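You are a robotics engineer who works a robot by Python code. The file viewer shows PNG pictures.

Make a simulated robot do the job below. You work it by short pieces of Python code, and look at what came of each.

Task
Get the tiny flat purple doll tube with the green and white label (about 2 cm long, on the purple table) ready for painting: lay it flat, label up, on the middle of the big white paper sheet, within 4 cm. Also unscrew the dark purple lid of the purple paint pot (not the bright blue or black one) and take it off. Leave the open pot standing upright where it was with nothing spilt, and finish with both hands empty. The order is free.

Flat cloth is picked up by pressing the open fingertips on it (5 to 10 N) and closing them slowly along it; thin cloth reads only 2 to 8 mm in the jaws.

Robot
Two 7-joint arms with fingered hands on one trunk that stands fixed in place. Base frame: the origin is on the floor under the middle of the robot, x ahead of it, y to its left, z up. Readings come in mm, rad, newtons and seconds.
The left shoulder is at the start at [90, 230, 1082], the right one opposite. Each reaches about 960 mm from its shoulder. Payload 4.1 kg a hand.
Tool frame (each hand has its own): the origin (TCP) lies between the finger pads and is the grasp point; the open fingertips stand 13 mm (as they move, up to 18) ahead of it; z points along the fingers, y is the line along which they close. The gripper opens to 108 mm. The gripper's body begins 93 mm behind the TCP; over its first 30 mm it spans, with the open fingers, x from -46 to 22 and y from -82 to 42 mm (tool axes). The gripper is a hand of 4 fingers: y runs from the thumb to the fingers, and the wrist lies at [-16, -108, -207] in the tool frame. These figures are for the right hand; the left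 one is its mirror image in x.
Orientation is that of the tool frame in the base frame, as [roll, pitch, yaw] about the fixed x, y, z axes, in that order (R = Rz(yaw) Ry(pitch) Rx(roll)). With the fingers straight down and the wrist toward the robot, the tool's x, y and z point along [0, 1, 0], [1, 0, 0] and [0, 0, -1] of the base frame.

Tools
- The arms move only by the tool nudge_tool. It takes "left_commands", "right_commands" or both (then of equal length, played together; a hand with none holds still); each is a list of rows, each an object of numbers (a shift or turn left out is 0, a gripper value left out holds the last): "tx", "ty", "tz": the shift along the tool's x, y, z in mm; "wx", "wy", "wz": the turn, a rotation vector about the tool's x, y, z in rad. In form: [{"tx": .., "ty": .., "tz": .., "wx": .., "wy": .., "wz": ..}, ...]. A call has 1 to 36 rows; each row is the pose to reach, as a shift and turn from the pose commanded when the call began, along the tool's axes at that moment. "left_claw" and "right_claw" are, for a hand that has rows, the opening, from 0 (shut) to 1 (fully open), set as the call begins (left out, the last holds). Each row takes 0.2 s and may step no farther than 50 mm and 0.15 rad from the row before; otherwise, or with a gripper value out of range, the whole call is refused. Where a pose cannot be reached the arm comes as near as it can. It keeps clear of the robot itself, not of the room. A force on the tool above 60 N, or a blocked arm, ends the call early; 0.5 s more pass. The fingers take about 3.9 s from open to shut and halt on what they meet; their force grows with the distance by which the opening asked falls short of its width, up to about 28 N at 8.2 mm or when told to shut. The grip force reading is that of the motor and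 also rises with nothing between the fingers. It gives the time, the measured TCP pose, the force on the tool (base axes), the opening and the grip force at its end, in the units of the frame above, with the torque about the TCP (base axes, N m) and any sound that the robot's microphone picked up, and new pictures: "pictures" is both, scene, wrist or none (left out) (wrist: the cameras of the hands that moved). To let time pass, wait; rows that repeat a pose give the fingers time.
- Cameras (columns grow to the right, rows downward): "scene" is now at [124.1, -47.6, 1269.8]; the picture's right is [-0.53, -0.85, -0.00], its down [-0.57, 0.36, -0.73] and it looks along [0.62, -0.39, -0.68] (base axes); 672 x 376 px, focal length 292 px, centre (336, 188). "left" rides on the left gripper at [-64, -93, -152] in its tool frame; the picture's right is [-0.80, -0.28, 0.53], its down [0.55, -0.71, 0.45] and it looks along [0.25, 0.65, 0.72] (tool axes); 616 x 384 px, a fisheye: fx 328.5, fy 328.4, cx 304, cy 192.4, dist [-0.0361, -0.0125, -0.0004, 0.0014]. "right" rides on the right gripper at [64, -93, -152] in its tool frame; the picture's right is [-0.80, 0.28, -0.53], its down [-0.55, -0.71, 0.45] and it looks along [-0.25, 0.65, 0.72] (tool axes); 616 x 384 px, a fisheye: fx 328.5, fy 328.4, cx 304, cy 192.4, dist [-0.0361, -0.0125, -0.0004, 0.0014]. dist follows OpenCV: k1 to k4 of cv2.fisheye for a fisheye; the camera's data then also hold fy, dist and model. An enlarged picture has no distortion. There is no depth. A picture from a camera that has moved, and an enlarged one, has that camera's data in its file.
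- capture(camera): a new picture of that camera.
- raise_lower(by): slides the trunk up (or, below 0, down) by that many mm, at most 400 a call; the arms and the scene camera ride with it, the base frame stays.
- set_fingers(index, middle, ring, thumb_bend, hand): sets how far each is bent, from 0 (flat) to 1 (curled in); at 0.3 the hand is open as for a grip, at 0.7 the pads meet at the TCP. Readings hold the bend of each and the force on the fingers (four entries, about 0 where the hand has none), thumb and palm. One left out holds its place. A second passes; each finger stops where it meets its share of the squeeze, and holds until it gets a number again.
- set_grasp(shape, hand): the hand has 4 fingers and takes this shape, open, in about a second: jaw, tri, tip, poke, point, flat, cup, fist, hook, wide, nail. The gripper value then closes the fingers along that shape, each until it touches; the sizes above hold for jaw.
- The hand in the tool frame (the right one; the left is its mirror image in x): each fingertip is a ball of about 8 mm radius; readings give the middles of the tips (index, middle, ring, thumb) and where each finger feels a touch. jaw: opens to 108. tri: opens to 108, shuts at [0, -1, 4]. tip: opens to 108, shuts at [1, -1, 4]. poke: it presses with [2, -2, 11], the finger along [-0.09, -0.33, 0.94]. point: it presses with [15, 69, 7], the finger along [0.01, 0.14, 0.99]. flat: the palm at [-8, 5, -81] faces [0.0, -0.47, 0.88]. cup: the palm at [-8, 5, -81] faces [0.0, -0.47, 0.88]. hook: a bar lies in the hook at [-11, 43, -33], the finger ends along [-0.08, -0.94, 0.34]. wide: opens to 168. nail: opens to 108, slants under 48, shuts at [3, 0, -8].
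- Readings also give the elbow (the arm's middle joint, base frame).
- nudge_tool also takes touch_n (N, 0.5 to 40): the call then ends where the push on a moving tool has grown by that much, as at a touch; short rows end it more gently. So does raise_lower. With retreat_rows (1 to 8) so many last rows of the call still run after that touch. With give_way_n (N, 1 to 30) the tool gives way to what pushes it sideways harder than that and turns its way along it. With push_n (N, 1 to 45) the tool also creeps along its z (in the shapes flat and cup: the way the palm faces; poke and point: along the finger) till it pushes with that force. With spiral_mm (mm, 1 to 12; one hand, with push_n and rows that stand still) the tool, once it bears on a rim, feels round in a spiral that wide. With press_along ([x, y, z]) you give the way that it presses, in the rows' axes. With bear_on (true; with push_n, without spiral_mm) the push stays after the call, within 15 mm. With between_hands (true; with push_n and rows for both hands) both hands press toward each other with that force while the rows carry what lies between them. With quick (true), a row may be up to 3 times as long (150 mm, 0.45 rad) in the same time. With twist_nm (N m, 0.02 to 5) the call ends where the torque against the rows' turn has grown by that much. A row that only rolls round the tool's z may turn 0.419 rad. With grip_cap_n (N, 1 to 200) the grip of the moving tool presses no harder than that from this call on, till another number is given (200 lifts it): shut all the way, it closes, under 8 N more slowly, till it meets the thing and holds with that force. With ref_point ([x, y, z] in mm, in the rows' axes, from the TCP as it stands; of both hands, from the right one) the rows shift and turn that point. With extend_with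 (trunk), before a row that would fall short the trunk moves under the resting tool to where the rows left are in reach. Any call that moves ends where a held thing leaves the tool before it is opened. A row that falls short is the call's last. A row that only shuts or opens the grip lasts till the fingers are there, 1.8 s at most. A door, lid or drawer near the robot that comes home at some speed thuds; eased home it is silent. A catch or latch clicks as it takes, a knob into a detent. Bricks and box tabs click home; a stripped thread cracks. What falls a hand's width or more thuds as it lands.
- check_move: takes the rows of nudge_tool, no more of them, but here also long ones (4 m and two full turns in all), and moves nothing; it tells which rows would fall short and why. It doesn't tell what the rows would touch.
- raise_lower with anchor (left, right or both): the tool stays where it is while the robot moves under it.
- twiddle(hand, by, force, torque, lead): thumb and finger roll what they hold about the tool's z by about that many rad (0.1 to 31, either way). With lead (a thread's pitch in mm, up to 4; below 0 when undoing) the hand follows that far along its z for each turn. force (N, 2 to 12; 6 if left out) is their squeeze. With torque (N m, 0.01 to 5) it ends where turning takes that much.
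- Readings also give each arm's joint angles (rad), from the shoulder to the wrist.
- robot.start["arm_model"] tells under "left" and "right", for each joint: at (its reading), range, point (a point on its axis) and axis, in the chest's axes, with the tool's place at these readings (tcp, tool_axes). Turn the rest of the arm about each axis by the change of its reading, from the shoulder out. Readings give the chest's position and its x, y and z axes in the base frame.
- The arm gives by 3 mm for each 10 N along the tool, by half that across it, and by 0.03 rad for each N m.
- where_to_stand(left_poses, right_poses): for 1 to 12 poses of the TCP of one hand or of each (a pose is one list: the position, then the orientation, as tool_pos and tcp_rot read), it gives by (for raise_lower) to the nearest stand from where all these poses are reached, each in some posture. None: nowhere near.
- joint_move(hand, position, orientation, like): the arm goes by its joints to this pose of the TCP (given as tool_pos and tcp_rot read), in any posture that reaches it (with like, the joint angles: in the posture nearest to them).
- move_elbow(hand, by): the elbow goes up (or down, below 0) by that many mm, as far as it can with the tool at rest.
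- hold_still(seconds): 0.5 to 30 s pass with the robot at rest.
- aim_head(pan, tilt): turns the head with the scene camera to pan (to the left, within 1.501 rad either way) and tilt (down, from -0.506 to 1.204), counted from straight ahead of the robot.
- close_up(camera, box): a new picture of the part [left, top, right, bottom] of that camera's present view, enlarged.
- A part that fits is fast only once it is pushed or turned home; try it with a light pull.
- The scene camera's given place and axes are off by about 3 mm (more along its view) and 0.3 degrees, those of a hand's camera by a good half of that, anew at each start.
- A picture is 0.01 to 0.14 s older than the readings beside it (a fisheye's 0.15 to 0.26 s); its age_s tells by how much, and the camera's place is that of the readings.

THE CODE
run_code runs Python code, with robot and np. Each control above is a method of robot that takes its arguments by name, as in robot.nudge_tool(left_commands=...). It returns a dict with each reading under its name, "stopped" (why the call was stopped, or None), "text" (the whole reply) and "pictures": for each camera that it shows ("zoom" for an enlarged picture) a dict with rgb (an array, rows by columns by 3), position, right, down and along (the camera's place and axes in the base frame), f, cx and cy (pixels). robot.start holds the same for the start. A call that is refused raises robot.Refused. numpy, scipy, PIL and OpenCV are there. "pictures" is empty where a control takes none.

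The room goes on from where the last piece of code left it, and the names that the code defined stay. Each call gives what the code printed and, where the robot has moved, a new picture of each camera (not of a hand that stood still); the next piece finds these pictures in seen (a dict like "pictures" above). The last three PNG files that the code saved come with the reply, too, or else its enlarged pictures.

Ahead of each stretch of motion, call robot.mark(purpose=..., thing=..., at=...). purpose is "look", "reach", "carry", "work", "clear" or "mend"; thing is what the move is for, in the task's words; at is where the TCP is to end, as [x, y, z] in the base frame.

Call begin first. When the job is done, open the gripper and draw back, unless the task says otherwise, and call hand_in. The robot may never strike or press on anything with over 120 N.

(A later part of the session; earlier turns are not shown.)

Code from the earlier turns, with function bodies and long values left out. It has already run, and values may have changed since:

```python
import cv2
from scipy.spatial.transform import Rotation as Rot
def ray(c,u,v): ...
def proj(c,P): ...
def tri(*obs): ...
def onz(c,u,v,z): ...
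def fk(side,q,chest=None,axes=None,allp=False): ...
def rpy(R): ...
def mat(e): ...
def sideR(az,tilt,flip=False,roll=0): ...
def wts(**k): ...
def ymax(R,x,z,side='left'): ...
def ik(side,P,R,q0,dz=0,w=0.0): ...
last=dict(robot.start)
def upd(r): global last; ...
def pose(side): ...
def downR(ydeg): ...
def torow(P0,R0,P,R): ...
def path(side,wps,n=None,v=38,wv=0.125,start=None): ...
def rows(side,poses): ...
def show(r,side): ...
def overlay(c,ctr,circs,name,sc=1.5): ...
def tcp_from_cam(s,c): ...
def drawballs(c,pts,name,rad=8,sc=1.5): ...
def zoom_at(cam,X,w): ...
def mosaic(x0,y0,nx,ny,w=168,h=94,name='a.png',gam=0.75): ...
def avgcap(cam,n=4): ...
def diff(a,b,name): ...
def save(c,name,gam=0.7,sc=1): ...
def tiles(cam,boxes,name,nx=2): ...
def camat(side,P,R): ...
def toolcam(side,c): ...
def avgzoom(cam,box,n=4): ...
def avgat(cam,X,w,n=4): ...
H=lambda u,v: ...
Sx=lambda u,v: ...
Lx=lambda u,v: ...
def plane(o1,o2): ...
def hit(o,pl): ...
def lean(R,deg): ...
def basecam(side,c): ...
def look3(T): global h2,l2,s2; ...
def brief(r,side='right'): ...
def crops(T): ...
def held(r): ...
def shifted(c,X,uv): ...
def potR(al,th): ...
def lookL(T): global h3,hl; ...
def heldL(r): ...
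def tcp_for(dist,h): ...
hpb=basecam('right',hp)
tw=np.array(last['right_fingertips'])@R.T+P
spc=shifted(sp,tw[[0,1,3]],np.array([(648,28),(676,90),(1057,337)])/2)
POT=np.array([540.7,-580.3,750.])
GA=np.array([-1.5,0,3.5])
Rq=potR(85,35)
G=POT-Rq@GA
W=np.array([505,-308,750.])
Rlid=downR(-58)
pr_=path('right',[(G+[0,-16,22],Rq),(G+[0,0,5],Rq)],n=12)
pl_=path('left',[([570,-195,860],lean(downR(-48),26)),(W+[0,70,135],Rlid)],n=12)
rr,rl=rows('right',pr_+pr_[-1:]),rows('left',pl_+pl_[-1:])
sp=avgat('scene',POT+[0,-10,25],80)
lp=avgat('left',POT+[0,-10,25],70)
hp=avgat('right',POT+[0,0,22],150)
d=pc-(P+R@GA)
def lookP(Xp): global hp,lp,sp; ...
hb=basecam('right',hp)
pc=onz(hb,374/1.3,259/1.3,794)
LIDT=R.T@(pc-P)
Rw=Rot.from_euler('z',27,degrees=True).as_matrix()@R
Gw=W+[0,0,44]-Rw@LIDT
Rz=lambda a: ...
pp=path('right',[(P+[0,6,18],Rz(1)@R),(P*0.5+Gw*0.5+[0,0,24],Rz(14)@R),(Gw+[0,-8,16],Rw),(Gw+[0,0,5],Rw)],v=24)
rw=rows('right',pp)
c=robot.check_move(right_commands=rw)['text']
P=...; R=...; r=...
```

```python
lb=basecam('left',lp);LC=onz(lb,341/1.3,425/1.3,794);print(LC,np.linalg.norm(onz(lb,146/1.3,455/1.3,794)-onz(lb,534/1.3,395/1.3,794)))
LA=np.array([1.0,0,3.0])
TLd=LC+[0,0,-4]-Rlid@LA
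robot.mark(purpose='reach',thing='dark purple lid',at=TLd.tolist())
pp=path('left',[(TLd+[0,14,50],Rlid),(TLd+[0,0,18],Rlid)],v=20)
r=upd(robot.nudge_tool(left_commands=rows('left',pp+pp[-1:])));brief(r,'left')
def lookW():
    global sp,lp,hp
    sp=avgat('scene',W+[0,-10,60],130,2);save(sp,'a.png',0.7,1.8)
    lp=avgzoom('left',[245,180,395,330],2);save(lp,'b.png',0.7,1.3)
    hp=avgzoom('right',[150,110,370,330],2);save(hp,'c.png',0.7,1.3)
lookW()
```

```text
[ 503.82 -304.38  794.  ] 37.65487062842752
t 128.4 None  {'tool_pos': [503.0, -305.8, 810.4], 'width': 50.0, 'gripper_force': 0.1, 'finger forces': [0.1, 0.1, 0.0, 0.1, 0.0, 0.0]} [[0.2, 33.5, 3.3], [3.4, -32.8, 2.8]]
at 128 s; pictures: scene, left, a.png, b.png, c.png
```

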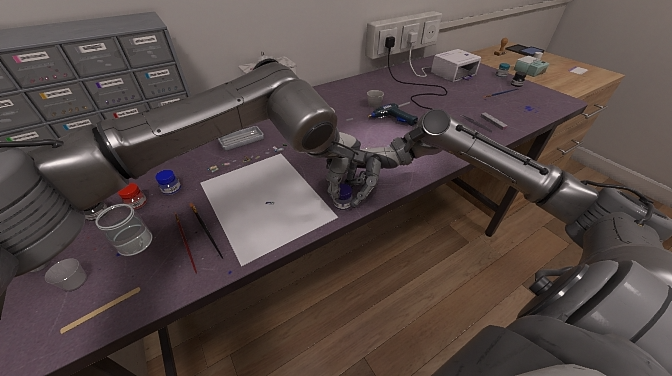

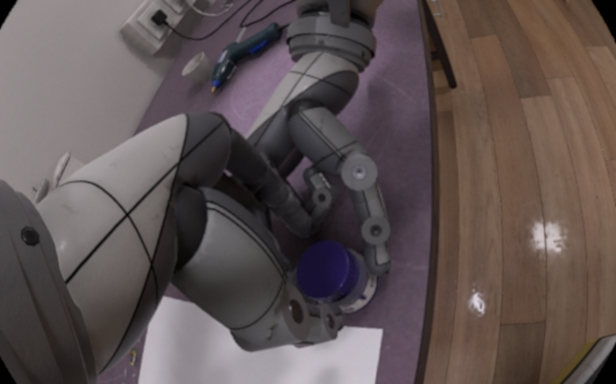

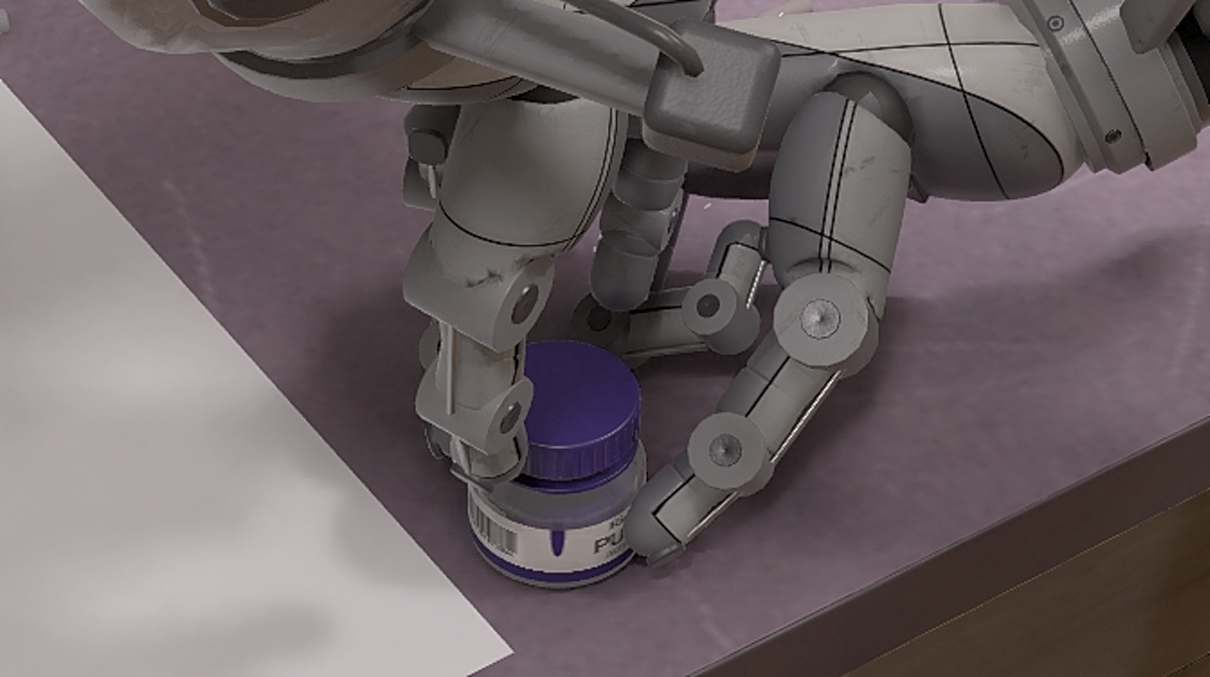

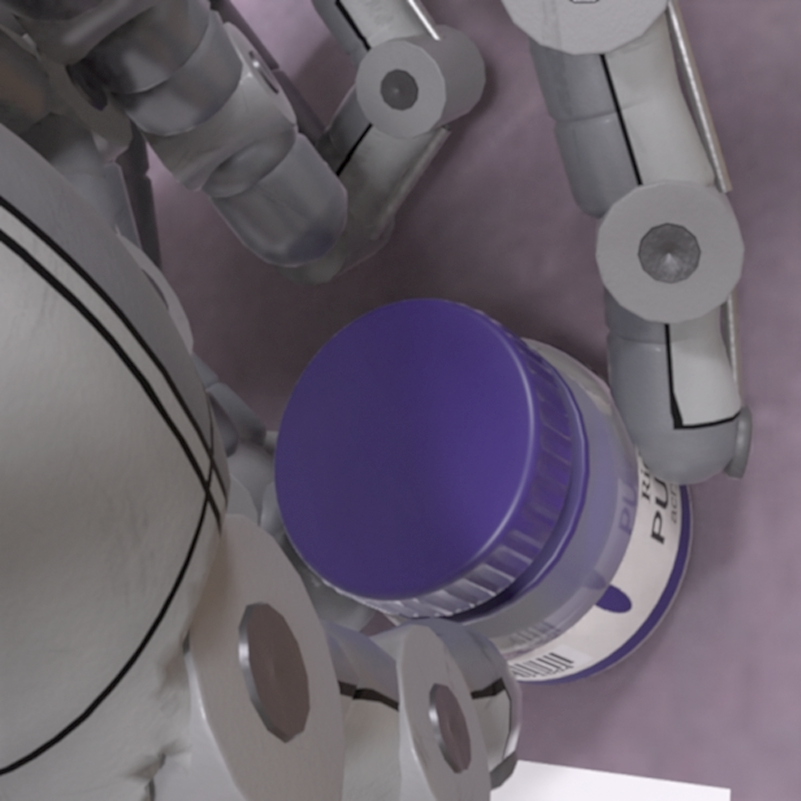

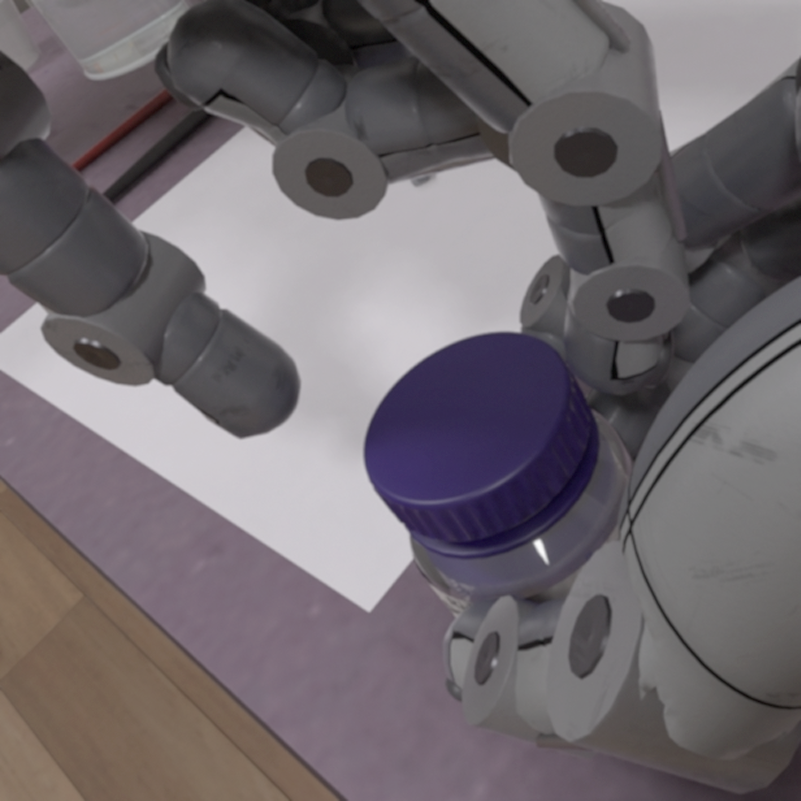

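```python
P,R=pose('left');lb=basecam('left',lp)
tw=np.array(last['left_fingertips'])[[0,3]]@R.T+P
hpc=shifted(basecam('right',hp),tw,np.array([(615,350),(245,380)])/1.3)
t_=tri((lb,407/1.3,449/1.3),(hpc,468/1.3,418/1.3));LC=onz(lb,407/1.3,449/1.3,794);print(t_,LC)
LC=(LC+t_[0])/2
d=LC+[0,0,-4.5]-(P+R@LA);print(d)
if np.linalg.norm(d[:2])<5:
    dd=d.copy();dd[2]=0
    r=upd(robot.nudge_tool(left_commands=rows('left',[(P+dd*min(1,k*2.5)+[0,0,d[2]*k],R) for k in (0.15,0.4,0.65,0.87,1)]),touch_n=4));brief(r,'left')
    if r['stopped'] is None:
        r=upd(robot.nudge_tool(left_commands=[{'tz':0}]*5,right_commands=[{'tz':0}]*5,left_claw=0,grip_cap_n=200));brief(r,'left');brief(r,'right')
lookW()
```

```text
(array([ 506.81, -305.4 ,  791.55]), array([0.5, 0.5])) [ 504.73 -304.78  794.  ]
[  1.92   0.18 -19.12]
t 129.9 None  {'tool_pos': [503.9, -304.8, 791.3], 'width': 50.0, 'gripper_force': 0.1, 'finger forces': [0.0, 0.1, 0.0, 0.1, 0.0, 0.1]} [[0.2, 33.5, 3.3], [3.4, -32.8, 2.8]]
t 132.4 None  {'tool_pos': [503.8, -304.6, 791.2], 'mean force': [0.05, -0.02, 0.04], 'width': 28.1, 'gripper_force': 27.7, 'finger forces': [26.0, 0.0, 0.1, 0.0, 26.7, 0.0], 'touch': [[0.1, 18.7, 3.6], None, None, [1.9, -18.2, 2.7]]} [[-0.1, 23.0, 4.5], [1.2, -23.6, 3.2]]
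t 132.4 None  {'tool_pos': [507.5, -308.8, 769.4], 'mean force': [0.0, 0.03, 2.08], 'width': 27.7, 'gripper_force': 28.2, 'finger forces': [15.3, 14.2, 0.0, 0.0, 26.9, 0.1], 'touch': [[8.3, 18.9, 4.9], [-8.2, 17.2, 5.6], None, [-0.8, -21.9, 4.5]]} [[10.2, 23.0, 5.0], [-1.2, -26.5, 2.7]]
at 132 s; pictures: scene, right, left, a.png, b.png, c.png
```

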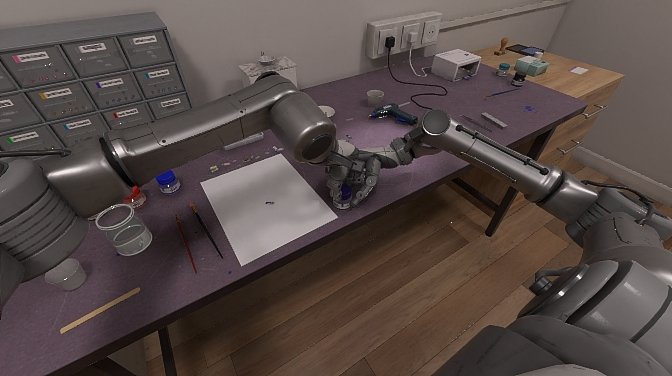

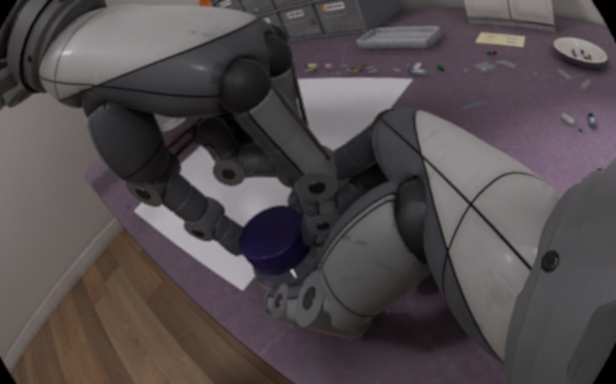

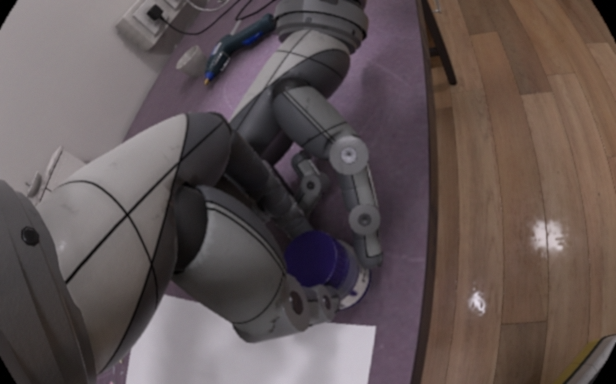

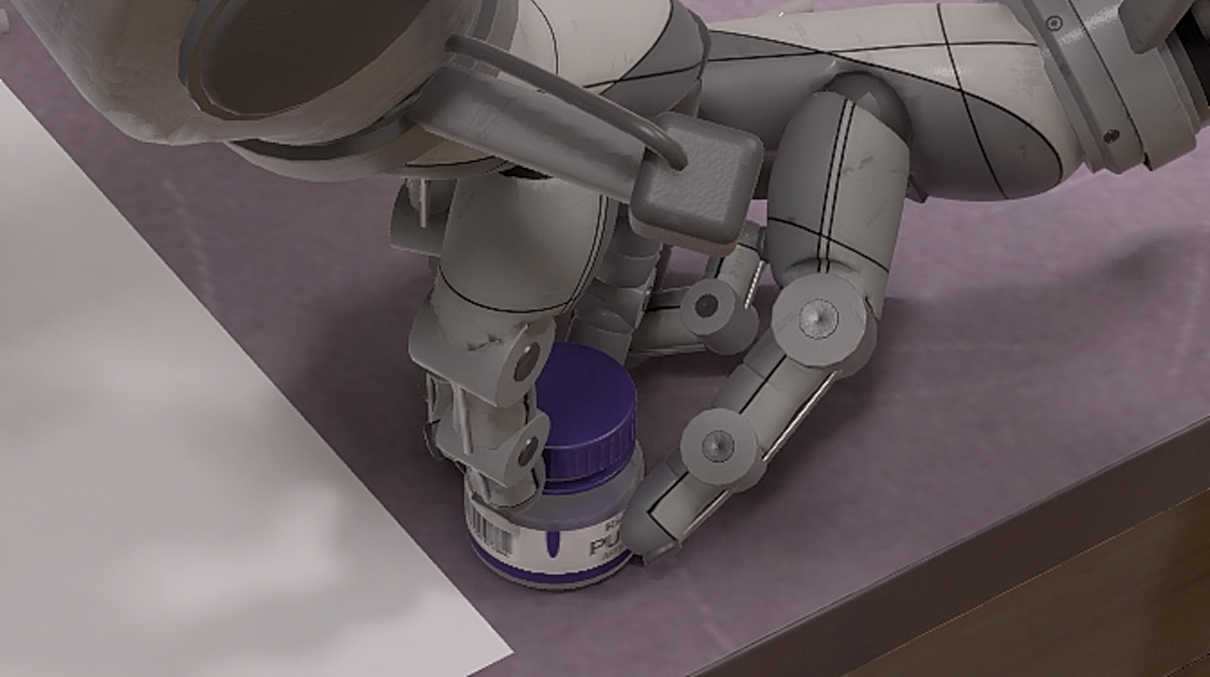

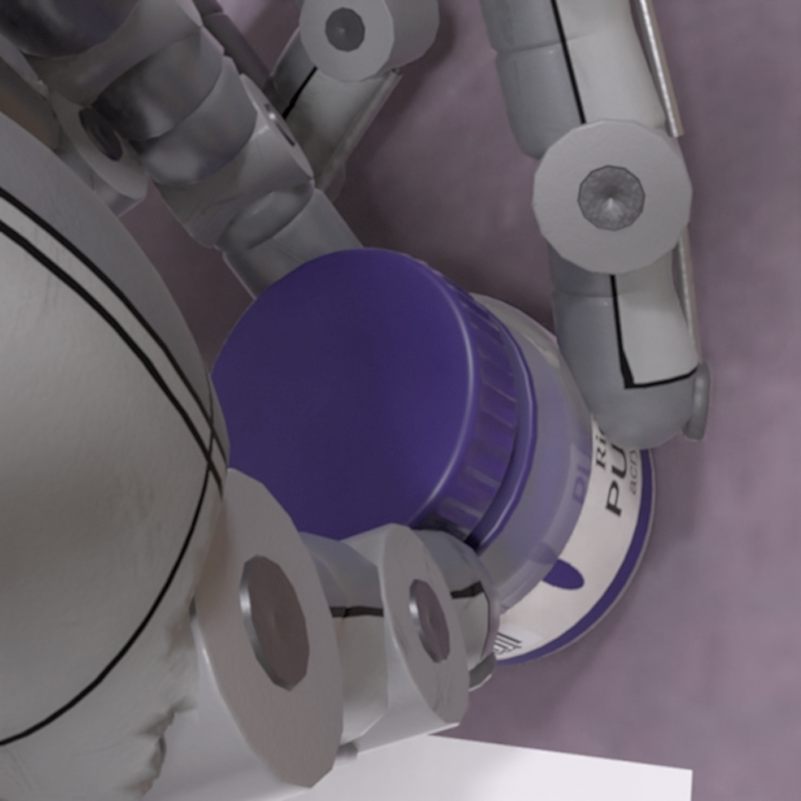

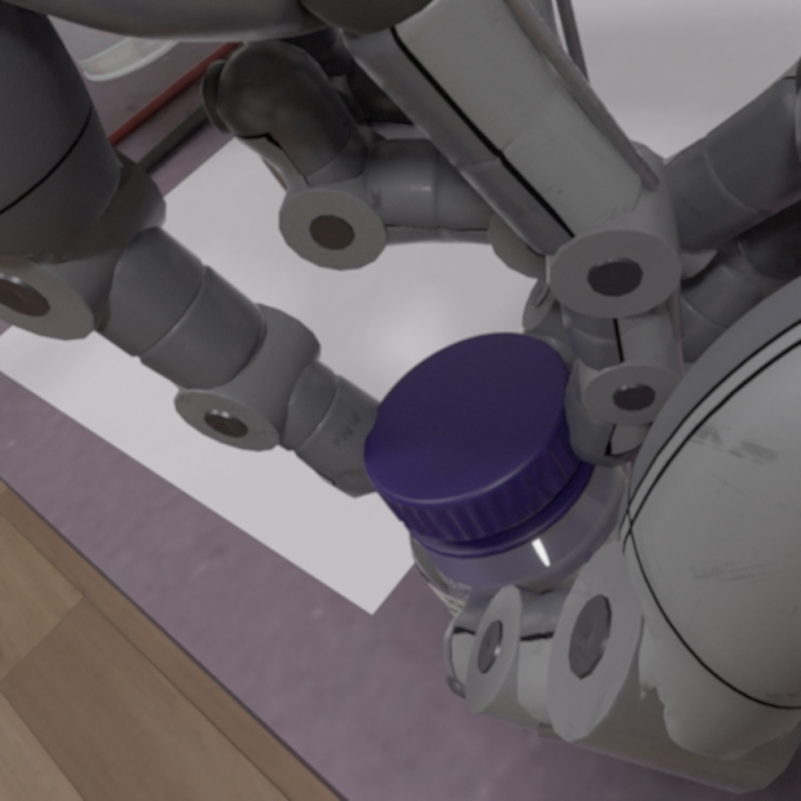

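```python
robot.mark(purpose='work',thing='dark purple lid',at=pose('left')[0].tolist())
lp0,hp0b=lp,hp
rw=[{'wz':-w,'tz':-w*0.45} for w in (0.03,0.08,0.14,0.21,0.28,0.35,0.41,0.45)]
r=upd(robot.nudge_tool(left_commands=rw,ref_point=[1,0,0],twist_nm=1.0));brief(r,'left');brief(r,'right')
print(r['left_torque'],r['right_torque'],r['left_contact_force'],r['right_contact_force'],r['left_tcp_rot'])
lookW()
```

```text
t 134.5 None  {'tool_pos': [506.6, -305.2, 790.6], 'width': 28.2, 'gripper_force': 28.2, 'finger forces': [27.6, 0.0, 0.0, 0.0, 27.0, 0.1], 'touch': [[-1.8, 18.3, 4.1], None, None, [0.8, -19.4, 2.3]]} [[-3.4, 22.0, 4.2], [1.5, -24.3, 2.9]]
t 134.5 None  {'tool_pos': [507.0, -308.4, 770.8], 'width': 28.7, 'gripper_force': 28.2, 'finger forces': [12.8, 13.1, 0.0, 0.1, 27.2, 0.0], 'touch': [[7.4, 18.7, 4.9], [-10.1, 19.3, 4.8], None, [-1.7, -21.1, 1.6]]} [[11.4, 21.2, 4.4], [-2.0, -25.1, 3.5]]
[-0.02, 0.01, -0.5] [0.07, -0.09, 0.45] [1.8, 1.7, -0.1] [-3.0, -1.9, 4.1] [3.138, 0.001, 0.994]
at 135 s; pictures: scene, left, a.png, b.png, c.png
```

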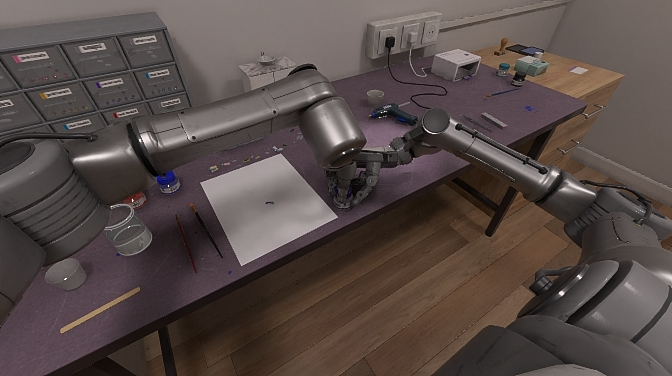

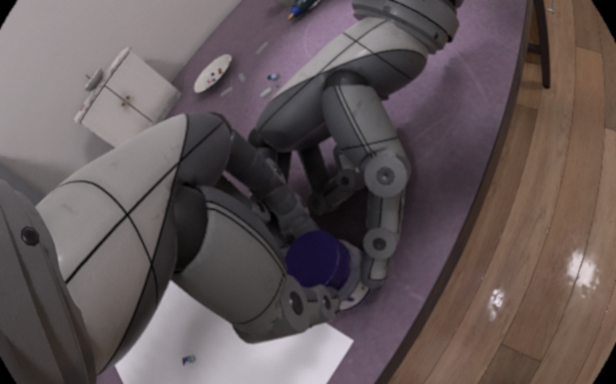

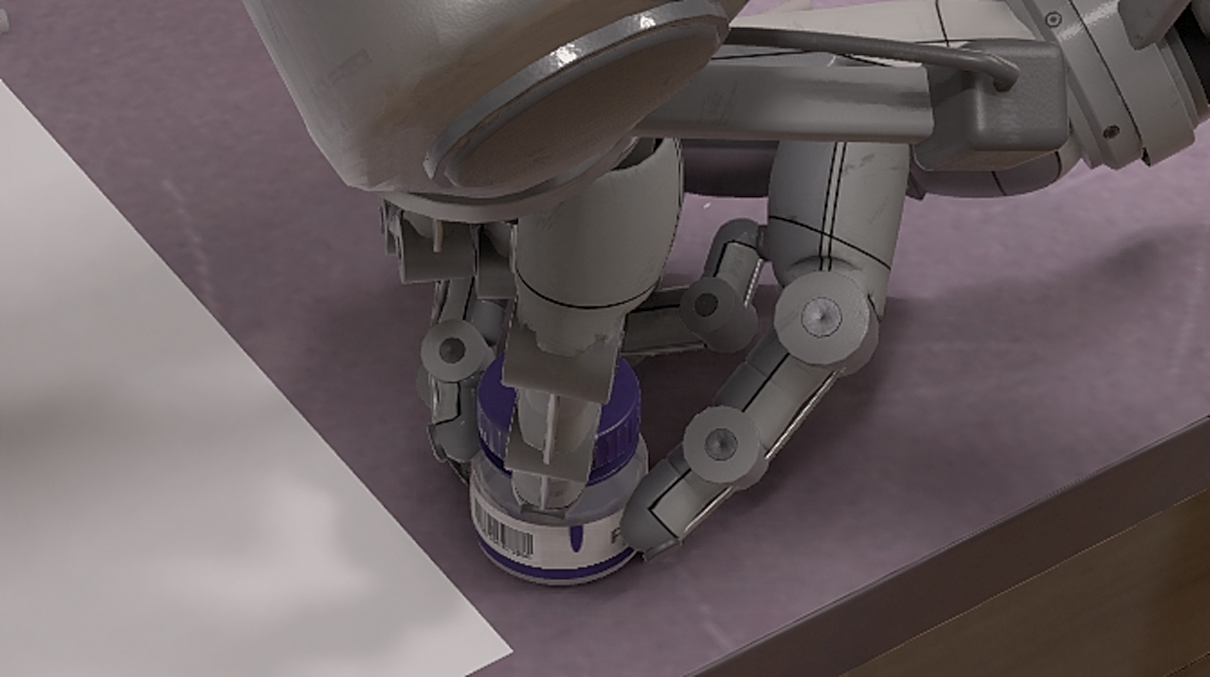

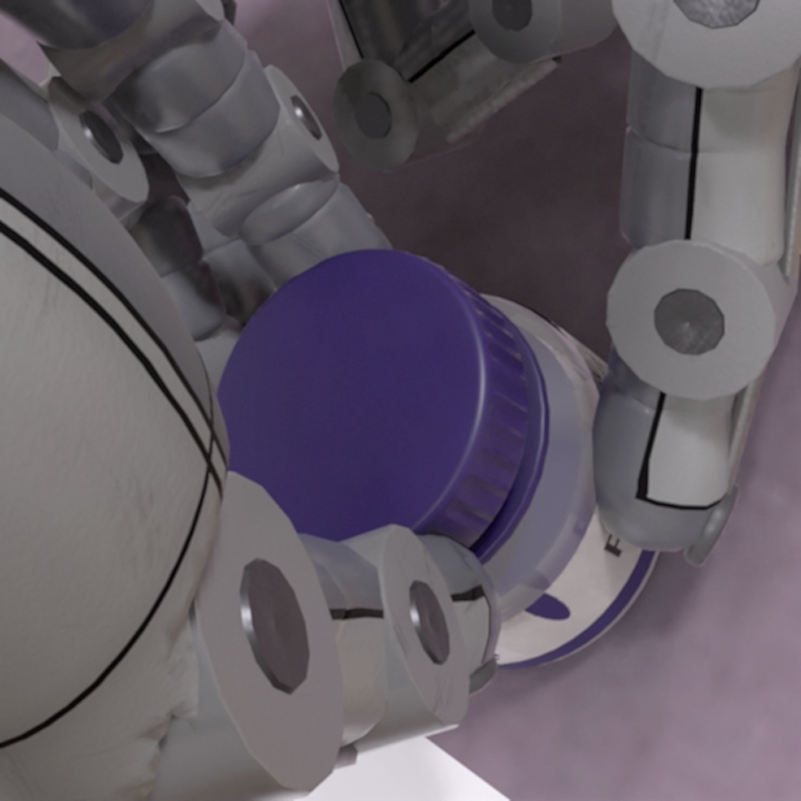

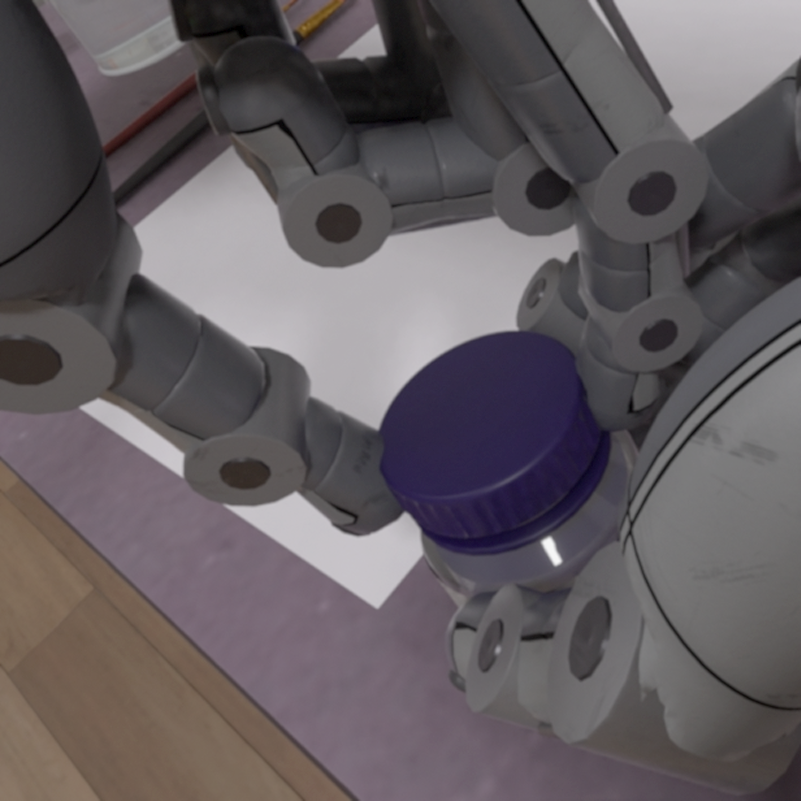

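```python
r=upd(robot.hold_still(seconds=0.6));brief(r,'left');brief(r,'right')
print(r['left_torque'],r['right_torque'],r['right_fingertips'],r['right_bend'],r['right_tcp_rot'],rpy(Rw))
def unwrap(c,ctr,rad,z0,z1,a0=90,a1=300):
    az=np.radians(np.arange(a0,a1,0.2));zz=np.arange(z1,z0,-0.08)
    A,Z=np.meshgrid(az,zz);X=np.stack([ctr[0]+rad*np.cos(A),ctr[1]+rad*np.sin(A),Z],-1)-c['position']
    u=c['cx']+c['f']*(X@c['right'])/(X@c['along']);v=c['cy']+c['f']*(X@c['down'])/(X@c['along'])
    return cv2.remap(c['rgb'],u.astype(np.float32),v.astype(np.float32),cv2.INTER_CUBIC)
c0=onz(lp0,341/1.3,398/1.3,793);c1=onz(lp,352/1.3,399/1.3,793);print(c0,c1)
save(np.vstack([unwrap(lp0,c0,18.5,782,794),unwrap(lp,c1,18.5,782,794),unwrap(lp0,c0,21,750,774),unwrap(lp,c1,21,750,774)]),'a.png',0.55)
```

```text
t 135.1 None  {'tool_pos': [506.5, -305.3, 790.6], 'mean force': [2.83, 1.53, -0.09], 'width': 28.3, 'gripper_force': 28.0, 'finger forces': [28.0, 0.0, 0.0, 0.0, 27.3, 0.0], 'touch': [[-2.4, 18.2, 4.3], None, None, [0.8, -17.7, 1.9]]} [[-3.4, 22.0, 4.2], [1.5, -24.3, 2.9]]
t 135.1 None  {'tool_pos': [507.0, -308.5, 770.8], 'mean force': [-2.67, -1.57, 3.94], 'width': 28.8, 'gripper_force': 27.6, 'finger forces': [12.8, 13.1, 0.0, 0.0, 27.1, 0.0], 'touch': [[7.7, 19.6, 5.0], [-9.5, 19.4, 5.5], None, [-1.9, -21.6, 2.4]]} [[11.4, 21.2, 4.4], [-2.0, -25.1, 3.5]]
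[0.02, 0.0, -0.47] [0.03, -0.11, 0.47] [[11.4, 21.2, 4.4], [-9.3, 24.0, 5.0], [-26.5, -5.1, -70.9], [-2.0, -25.1, 3.5]] [0.59, 0.57, 1.0, 0.55] [-3.14, -0.964, 1.969] [3.136, -0.9589999999999997, 1.964238898038469]
[ 504.38 -303.57  793.  ] [ 502.24 -305.16  793.  ]
at 135 s; pictures: scene, a.png
```

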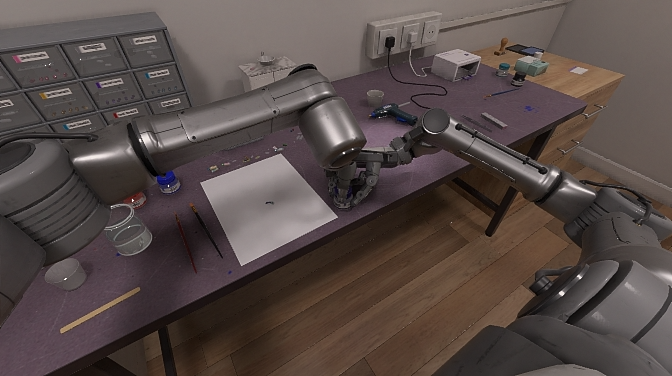

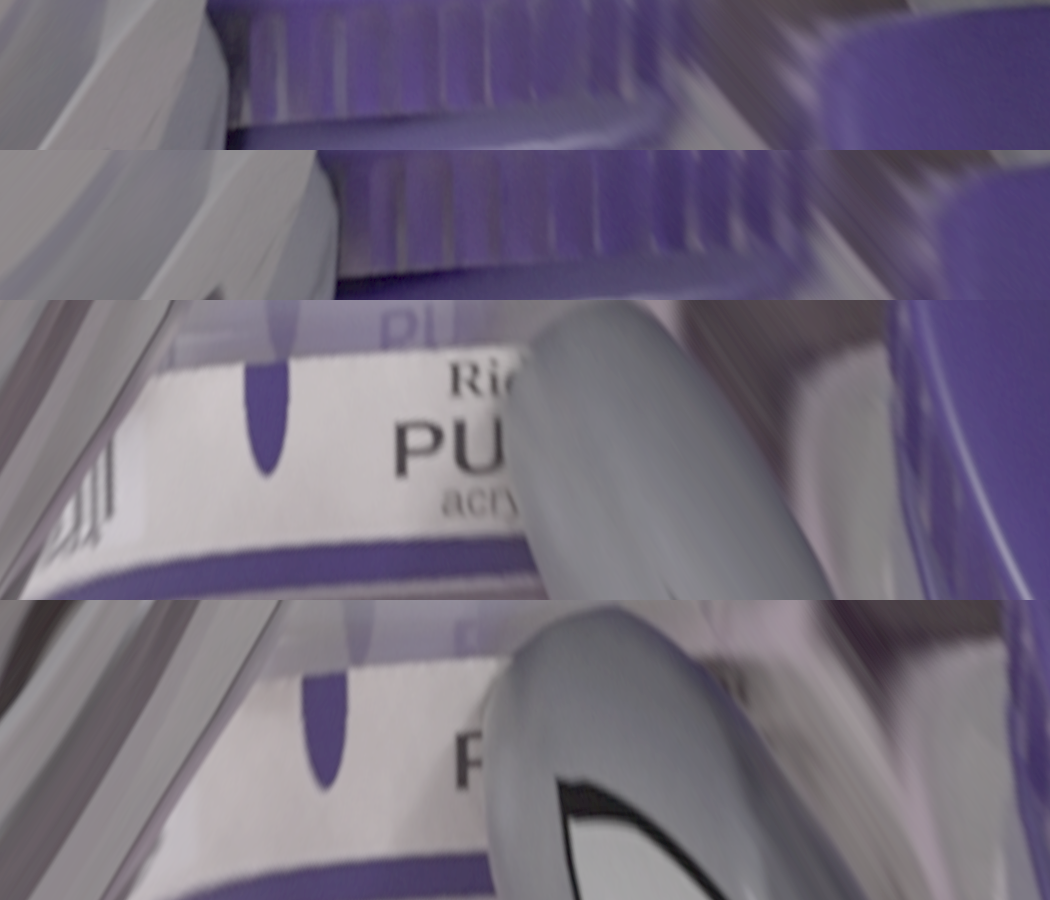

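```python
lps=[lp0,lp]
rw=[{'wz':-w,'tz':-w*0.45} for w in (0.02,0.05,0.08,0.1)]
r=upd(robot.nudge_tool(left_commands=rw,ref_point=[-0.5,0,0],twist_nm=0.6));brief(r,'left');brief(r,'right')
print(r['left_torque'],r['right_torque'],r['left_contact_force'],r['right_contact_force'],r['left_tcp_rot'])
lookW();lps.append(lp)
c2=onz(lp,352/1.3,399/1.3,793)
save(np.vstack([unwrap(lps[1],c1,18.5,782,794),unwrap(lp,c2,18.5,782,794),unwrap(lps[1],c1,21,750,774),unwrap(lp,c2,21,750,774)]),'a.png',0.55)
```

```text
t 136.4 None  {'tool_pos': [505.6, -305.8, 792.5], 'width': 28.2, 'gripper_force': 28.3, 'finger forces': [29.7, 0.1, 0.0, 0.1, 27.4, 0.0], 'touch': [[-4.0, 17.9, 4.3], None, None, [0.2, -18.0, 1.6]]} [[-3.4, 22.0, 4.2], [0.7, -22.8, 3.1]]
t 136.4 None  {'tool_pos': [506.9, -308.3, 770.3], 'width': 29.0, 'gripper_force': 27.7, 'finger forces': [14.7, 14.7, 0.0, 0.0, 28.4, 0.0], 'touch': [[7.6, 18.7, 5.2], [-8.6, 19.1, 4.9], None, [-2.1, -22.0, 2.8]]} [[11.4, 21.2, 4.4], [-1.1, -25.8, 2.0]]
[-0.04, -0.05, -0.57] [0.04, -0.12, 0.61] [2.8, 1.3, 0.6] [-3.0, -0.9, 3.6] [3.136, 0.003, 1.087]
at 136 s; pictures: scene, left, b.png, c.png, a.png
```

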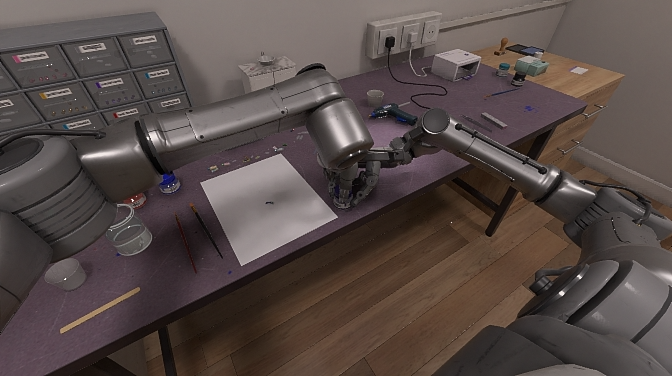

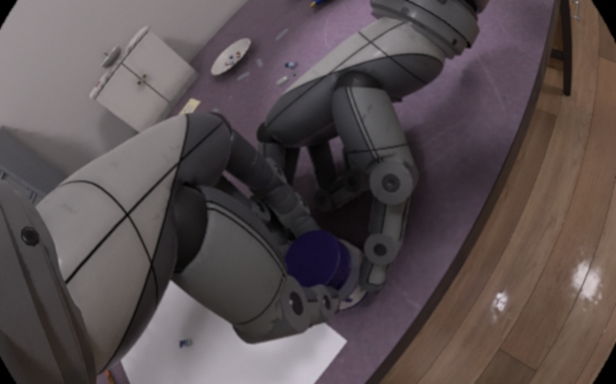

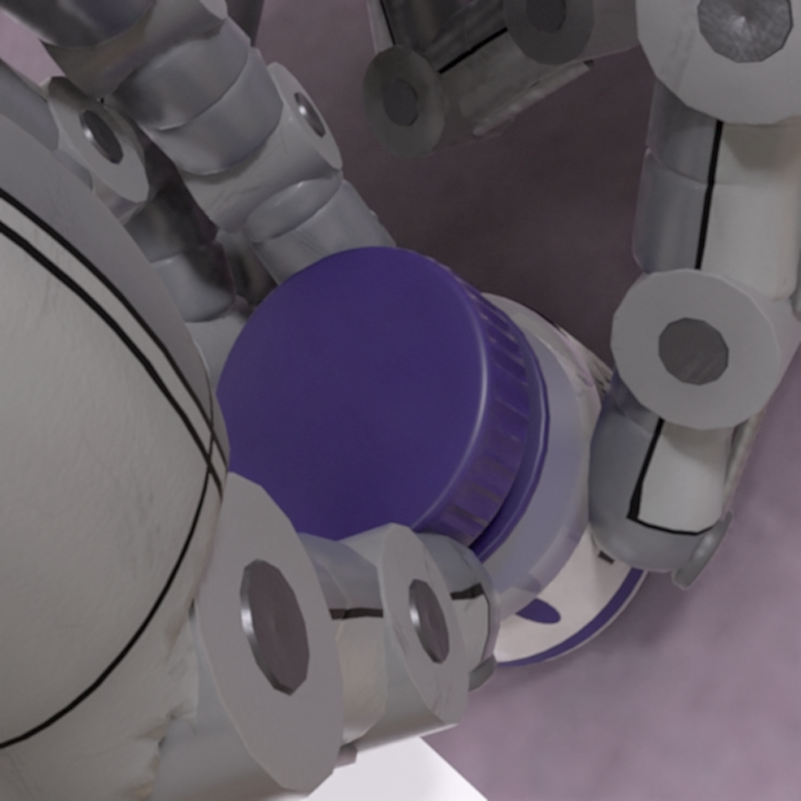

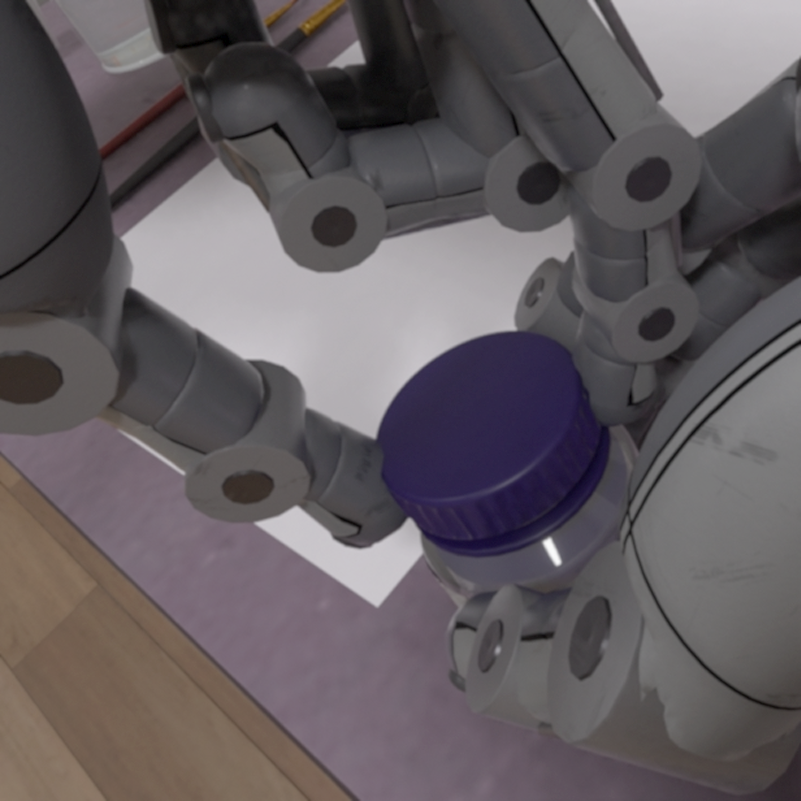

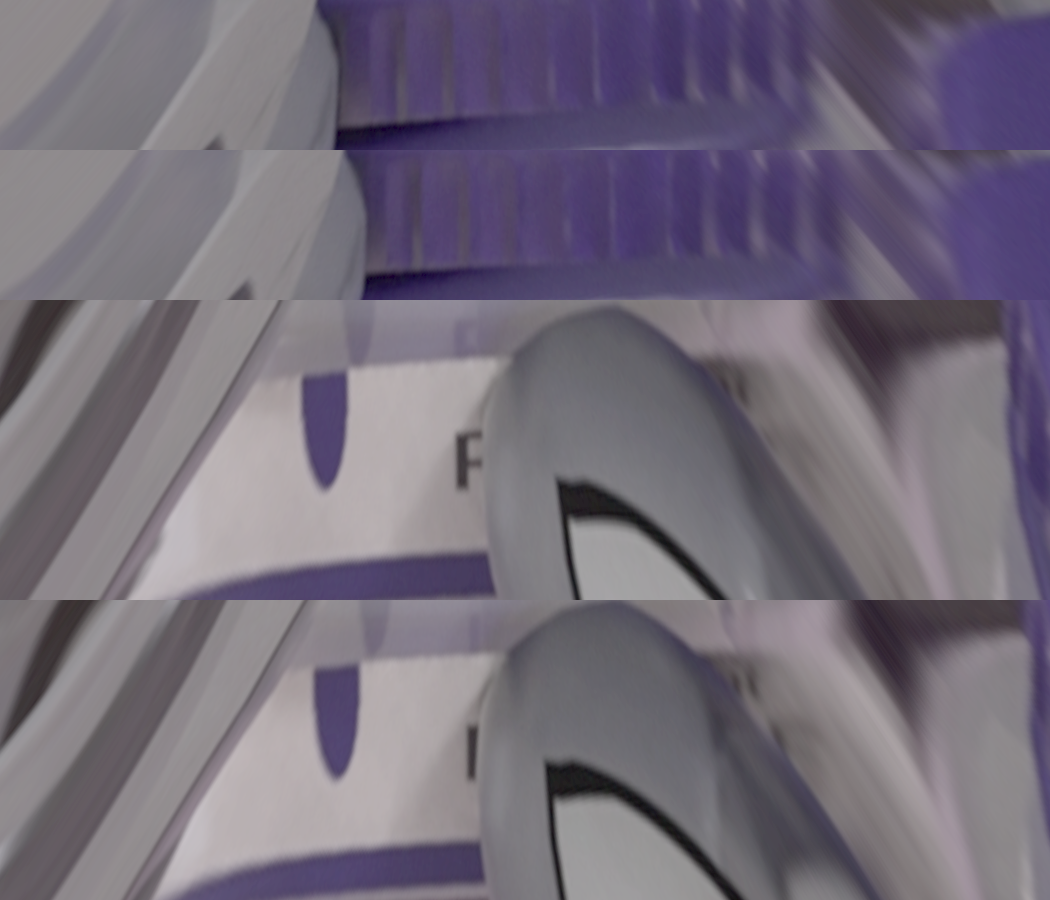

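```python
for i in range(2):
    rw=[{'wz':-w,'tz':-w*0.3} for w in (0.02,0.05,0.075,0.09)]
    r=upd(robot.nudge_tool(left_commands=rw,ref_point=[-0.5,0,0],twist_nm=0.4));brief(r,'left');brief(r,'right')
    print(r['left_torque'],r['right_torque'],r['left_contact_force'],r['right_contact_force'],r['left_tcp_rot'])
    if r['stopped'] or abs(r['left_torque'][2])<0.45 or np.linalg.norm(r['left_contact_force'])>8: break
lookW();lps.append(lp)
c3=onz(lp,352/1.3,399/1.3,793)
save(np.vstack([unwrap(lps[2],c2,18.5,782,794),unwrap(lp,c3,18.5,782,794),unwrap(lps[2],c2,21,750,774),unwrap(lp,c3,21,750,774)]),'a.png',0.55)
```

```text
t 137.7 None  {'tool_pos': [505.7, -305.9, 792.6], 'width': 28.1, 'gripper_force': 28.2, 'finger forces': [31.7, 0.0, 0.0, 0.1, 27.9, 0.0], 'touch': [[-2.1, 18.3, 3.6], None, None, [1.5, -19.2, 2.1]]} [[-1.4, 22.0, 3.5], [0.7, -22.8, 3.1]]
t 137.7 None  {'tool_pos': [506.4, -307.5, 769.0], 'width': 28.6, 'gripper_force': 28.1, 'finger forces': [14.8, 15.8, 0.0, 0.0, 29.1, 0.0], 'touch': [[8.0, 18.7, 4.8], [-7.9, 20.3, 5.3], None, [-2.6, -20.9, 2.9]]} [[11.4, 21.2, 4.4], [-1.1, -25.8, 2.0]]
[-0.07, -0.05, -0.69] [0.09, -0.02, 0.68] [3.3, -1.8, -0.3] [-4.0, 1.1, 3.1] [3.134, 0.003, 1.173]
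t 139.0 None  {'tool_pos': [505.1, -306.8, 793.9], 'width': 27.7, 'gripper_force': 28.3, 'finger forces': [32.0, 0.1, 0.0, 0.0, 28.2, 0.0], 'touch': [[-1.3, 18.9, 4.4], None, None, [0.2, -18.1, 1.4]]} [[-1.4, 22.0, 3.5], [0.7, -22.8, 3.1]]
t 139.0 None  {'tool_pos': [506.5, -307.4, 769.1], 'width': 28.7, 'gripper_force': 28.2, 'finger forces': [13.7, 16.0, 0.0, 0.0, 29.9, 0.0], 'touch': [[8.4, 18.7, 4.9], [-9.0, 20.1, 4.6], None, [-1.7, -20.5, 3.4]]} [[11.4, 21.2, 4.4], [-1.1, -25.8, 2.0]]
[-0.05, -0.11, -0.8] [-0.03, 0.08, 0.8] [1.5, -2.1, 0.3] [-2.1, 2.1, 1.6] [3.135, 0.003, 1.264]
at 139 s; pictures: scene, left, b.png, c.png, a.png
```

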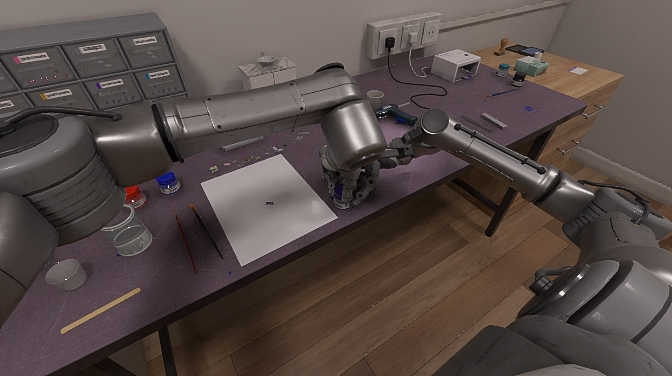

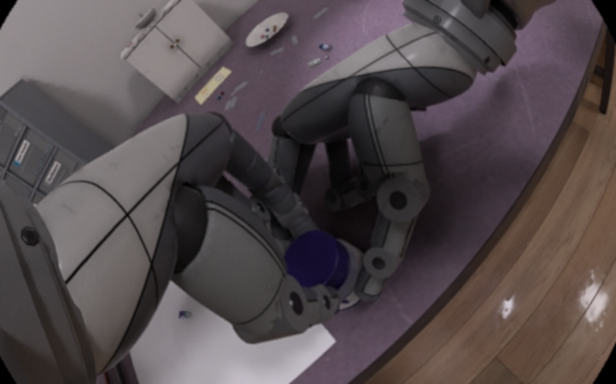

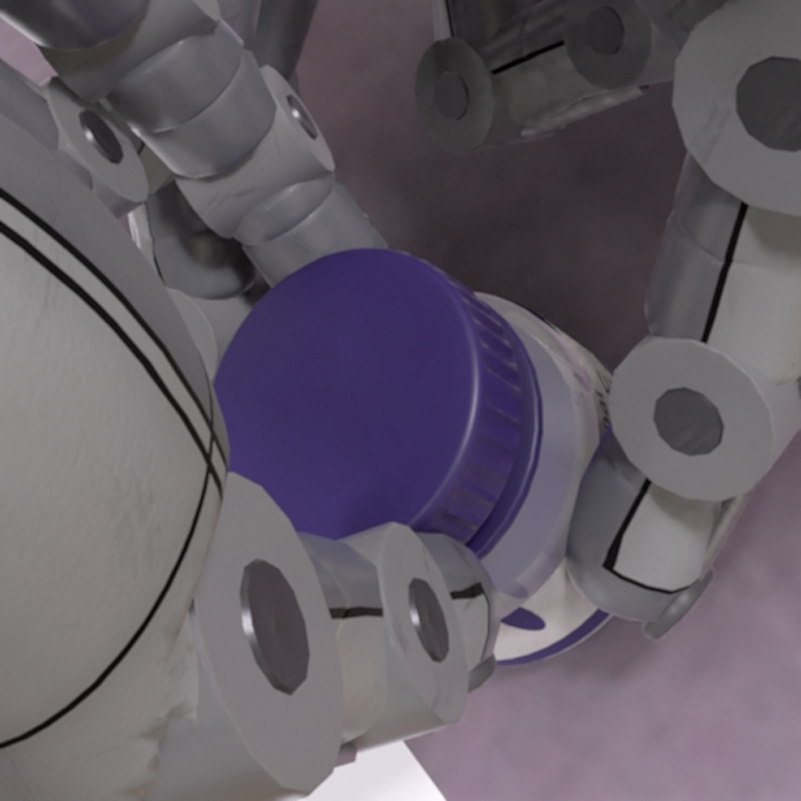

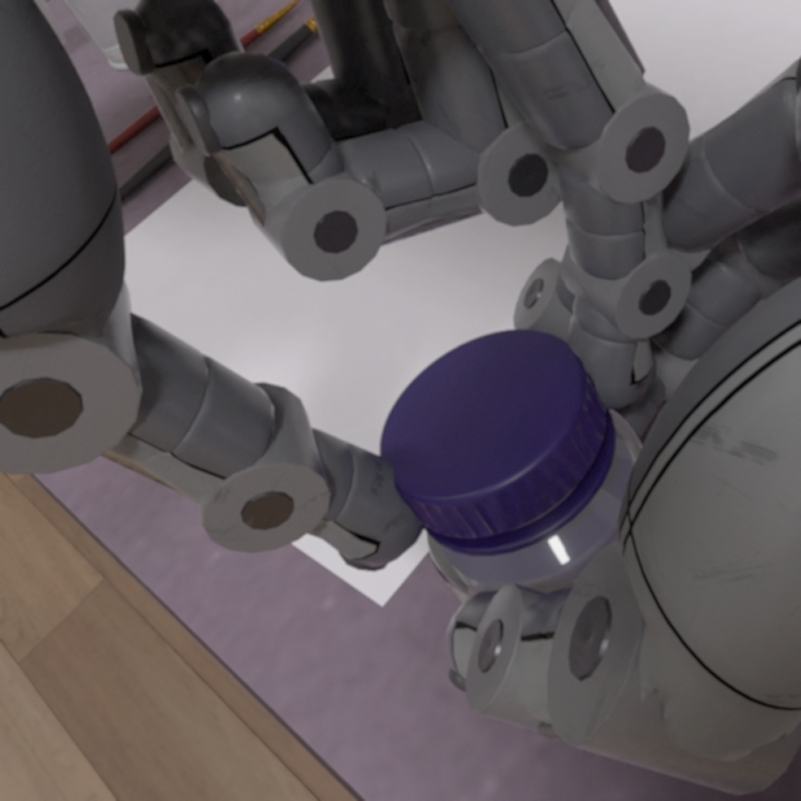

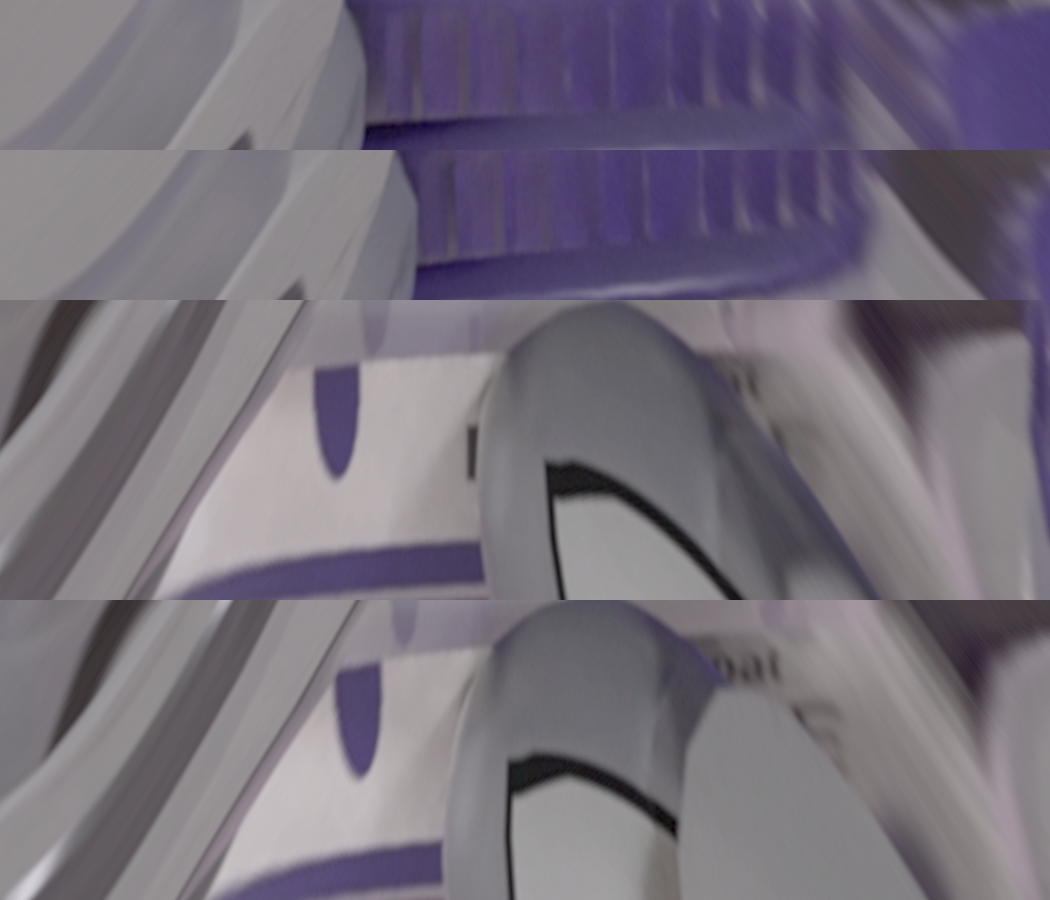

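```python
sp=avgat('scene',W+[5,0,35],70);save(sp,'a.png',0.55,2)
hp=avgzoom('right',[270,150,370,250]);save(hp,'b.png',0.55,1.6)
Pl,Rl_=pose('left');Pr,Rr=pose('right')
print(np.array(last['left_fingertips'])@Rl_.T+Pl);print(np.array(last['right_fingertips'])@Rr.T+Pr)
```

```text
[[ 525.67 -314.8   790.55]
 [ 505.2  -297.51  856.56]
 [ 510.08 -279.94  864.5 ]
 [ 483.59 -299.26  790.65]]
[[ 521.95 -289.69  775.92]
 [ 529.81 -298.57  758.91]
 [ 530.89 -376.71  787.98]
 [ 482.41 -316.7   767.06]]
at 139 s; pictures: a.png, b.png
```

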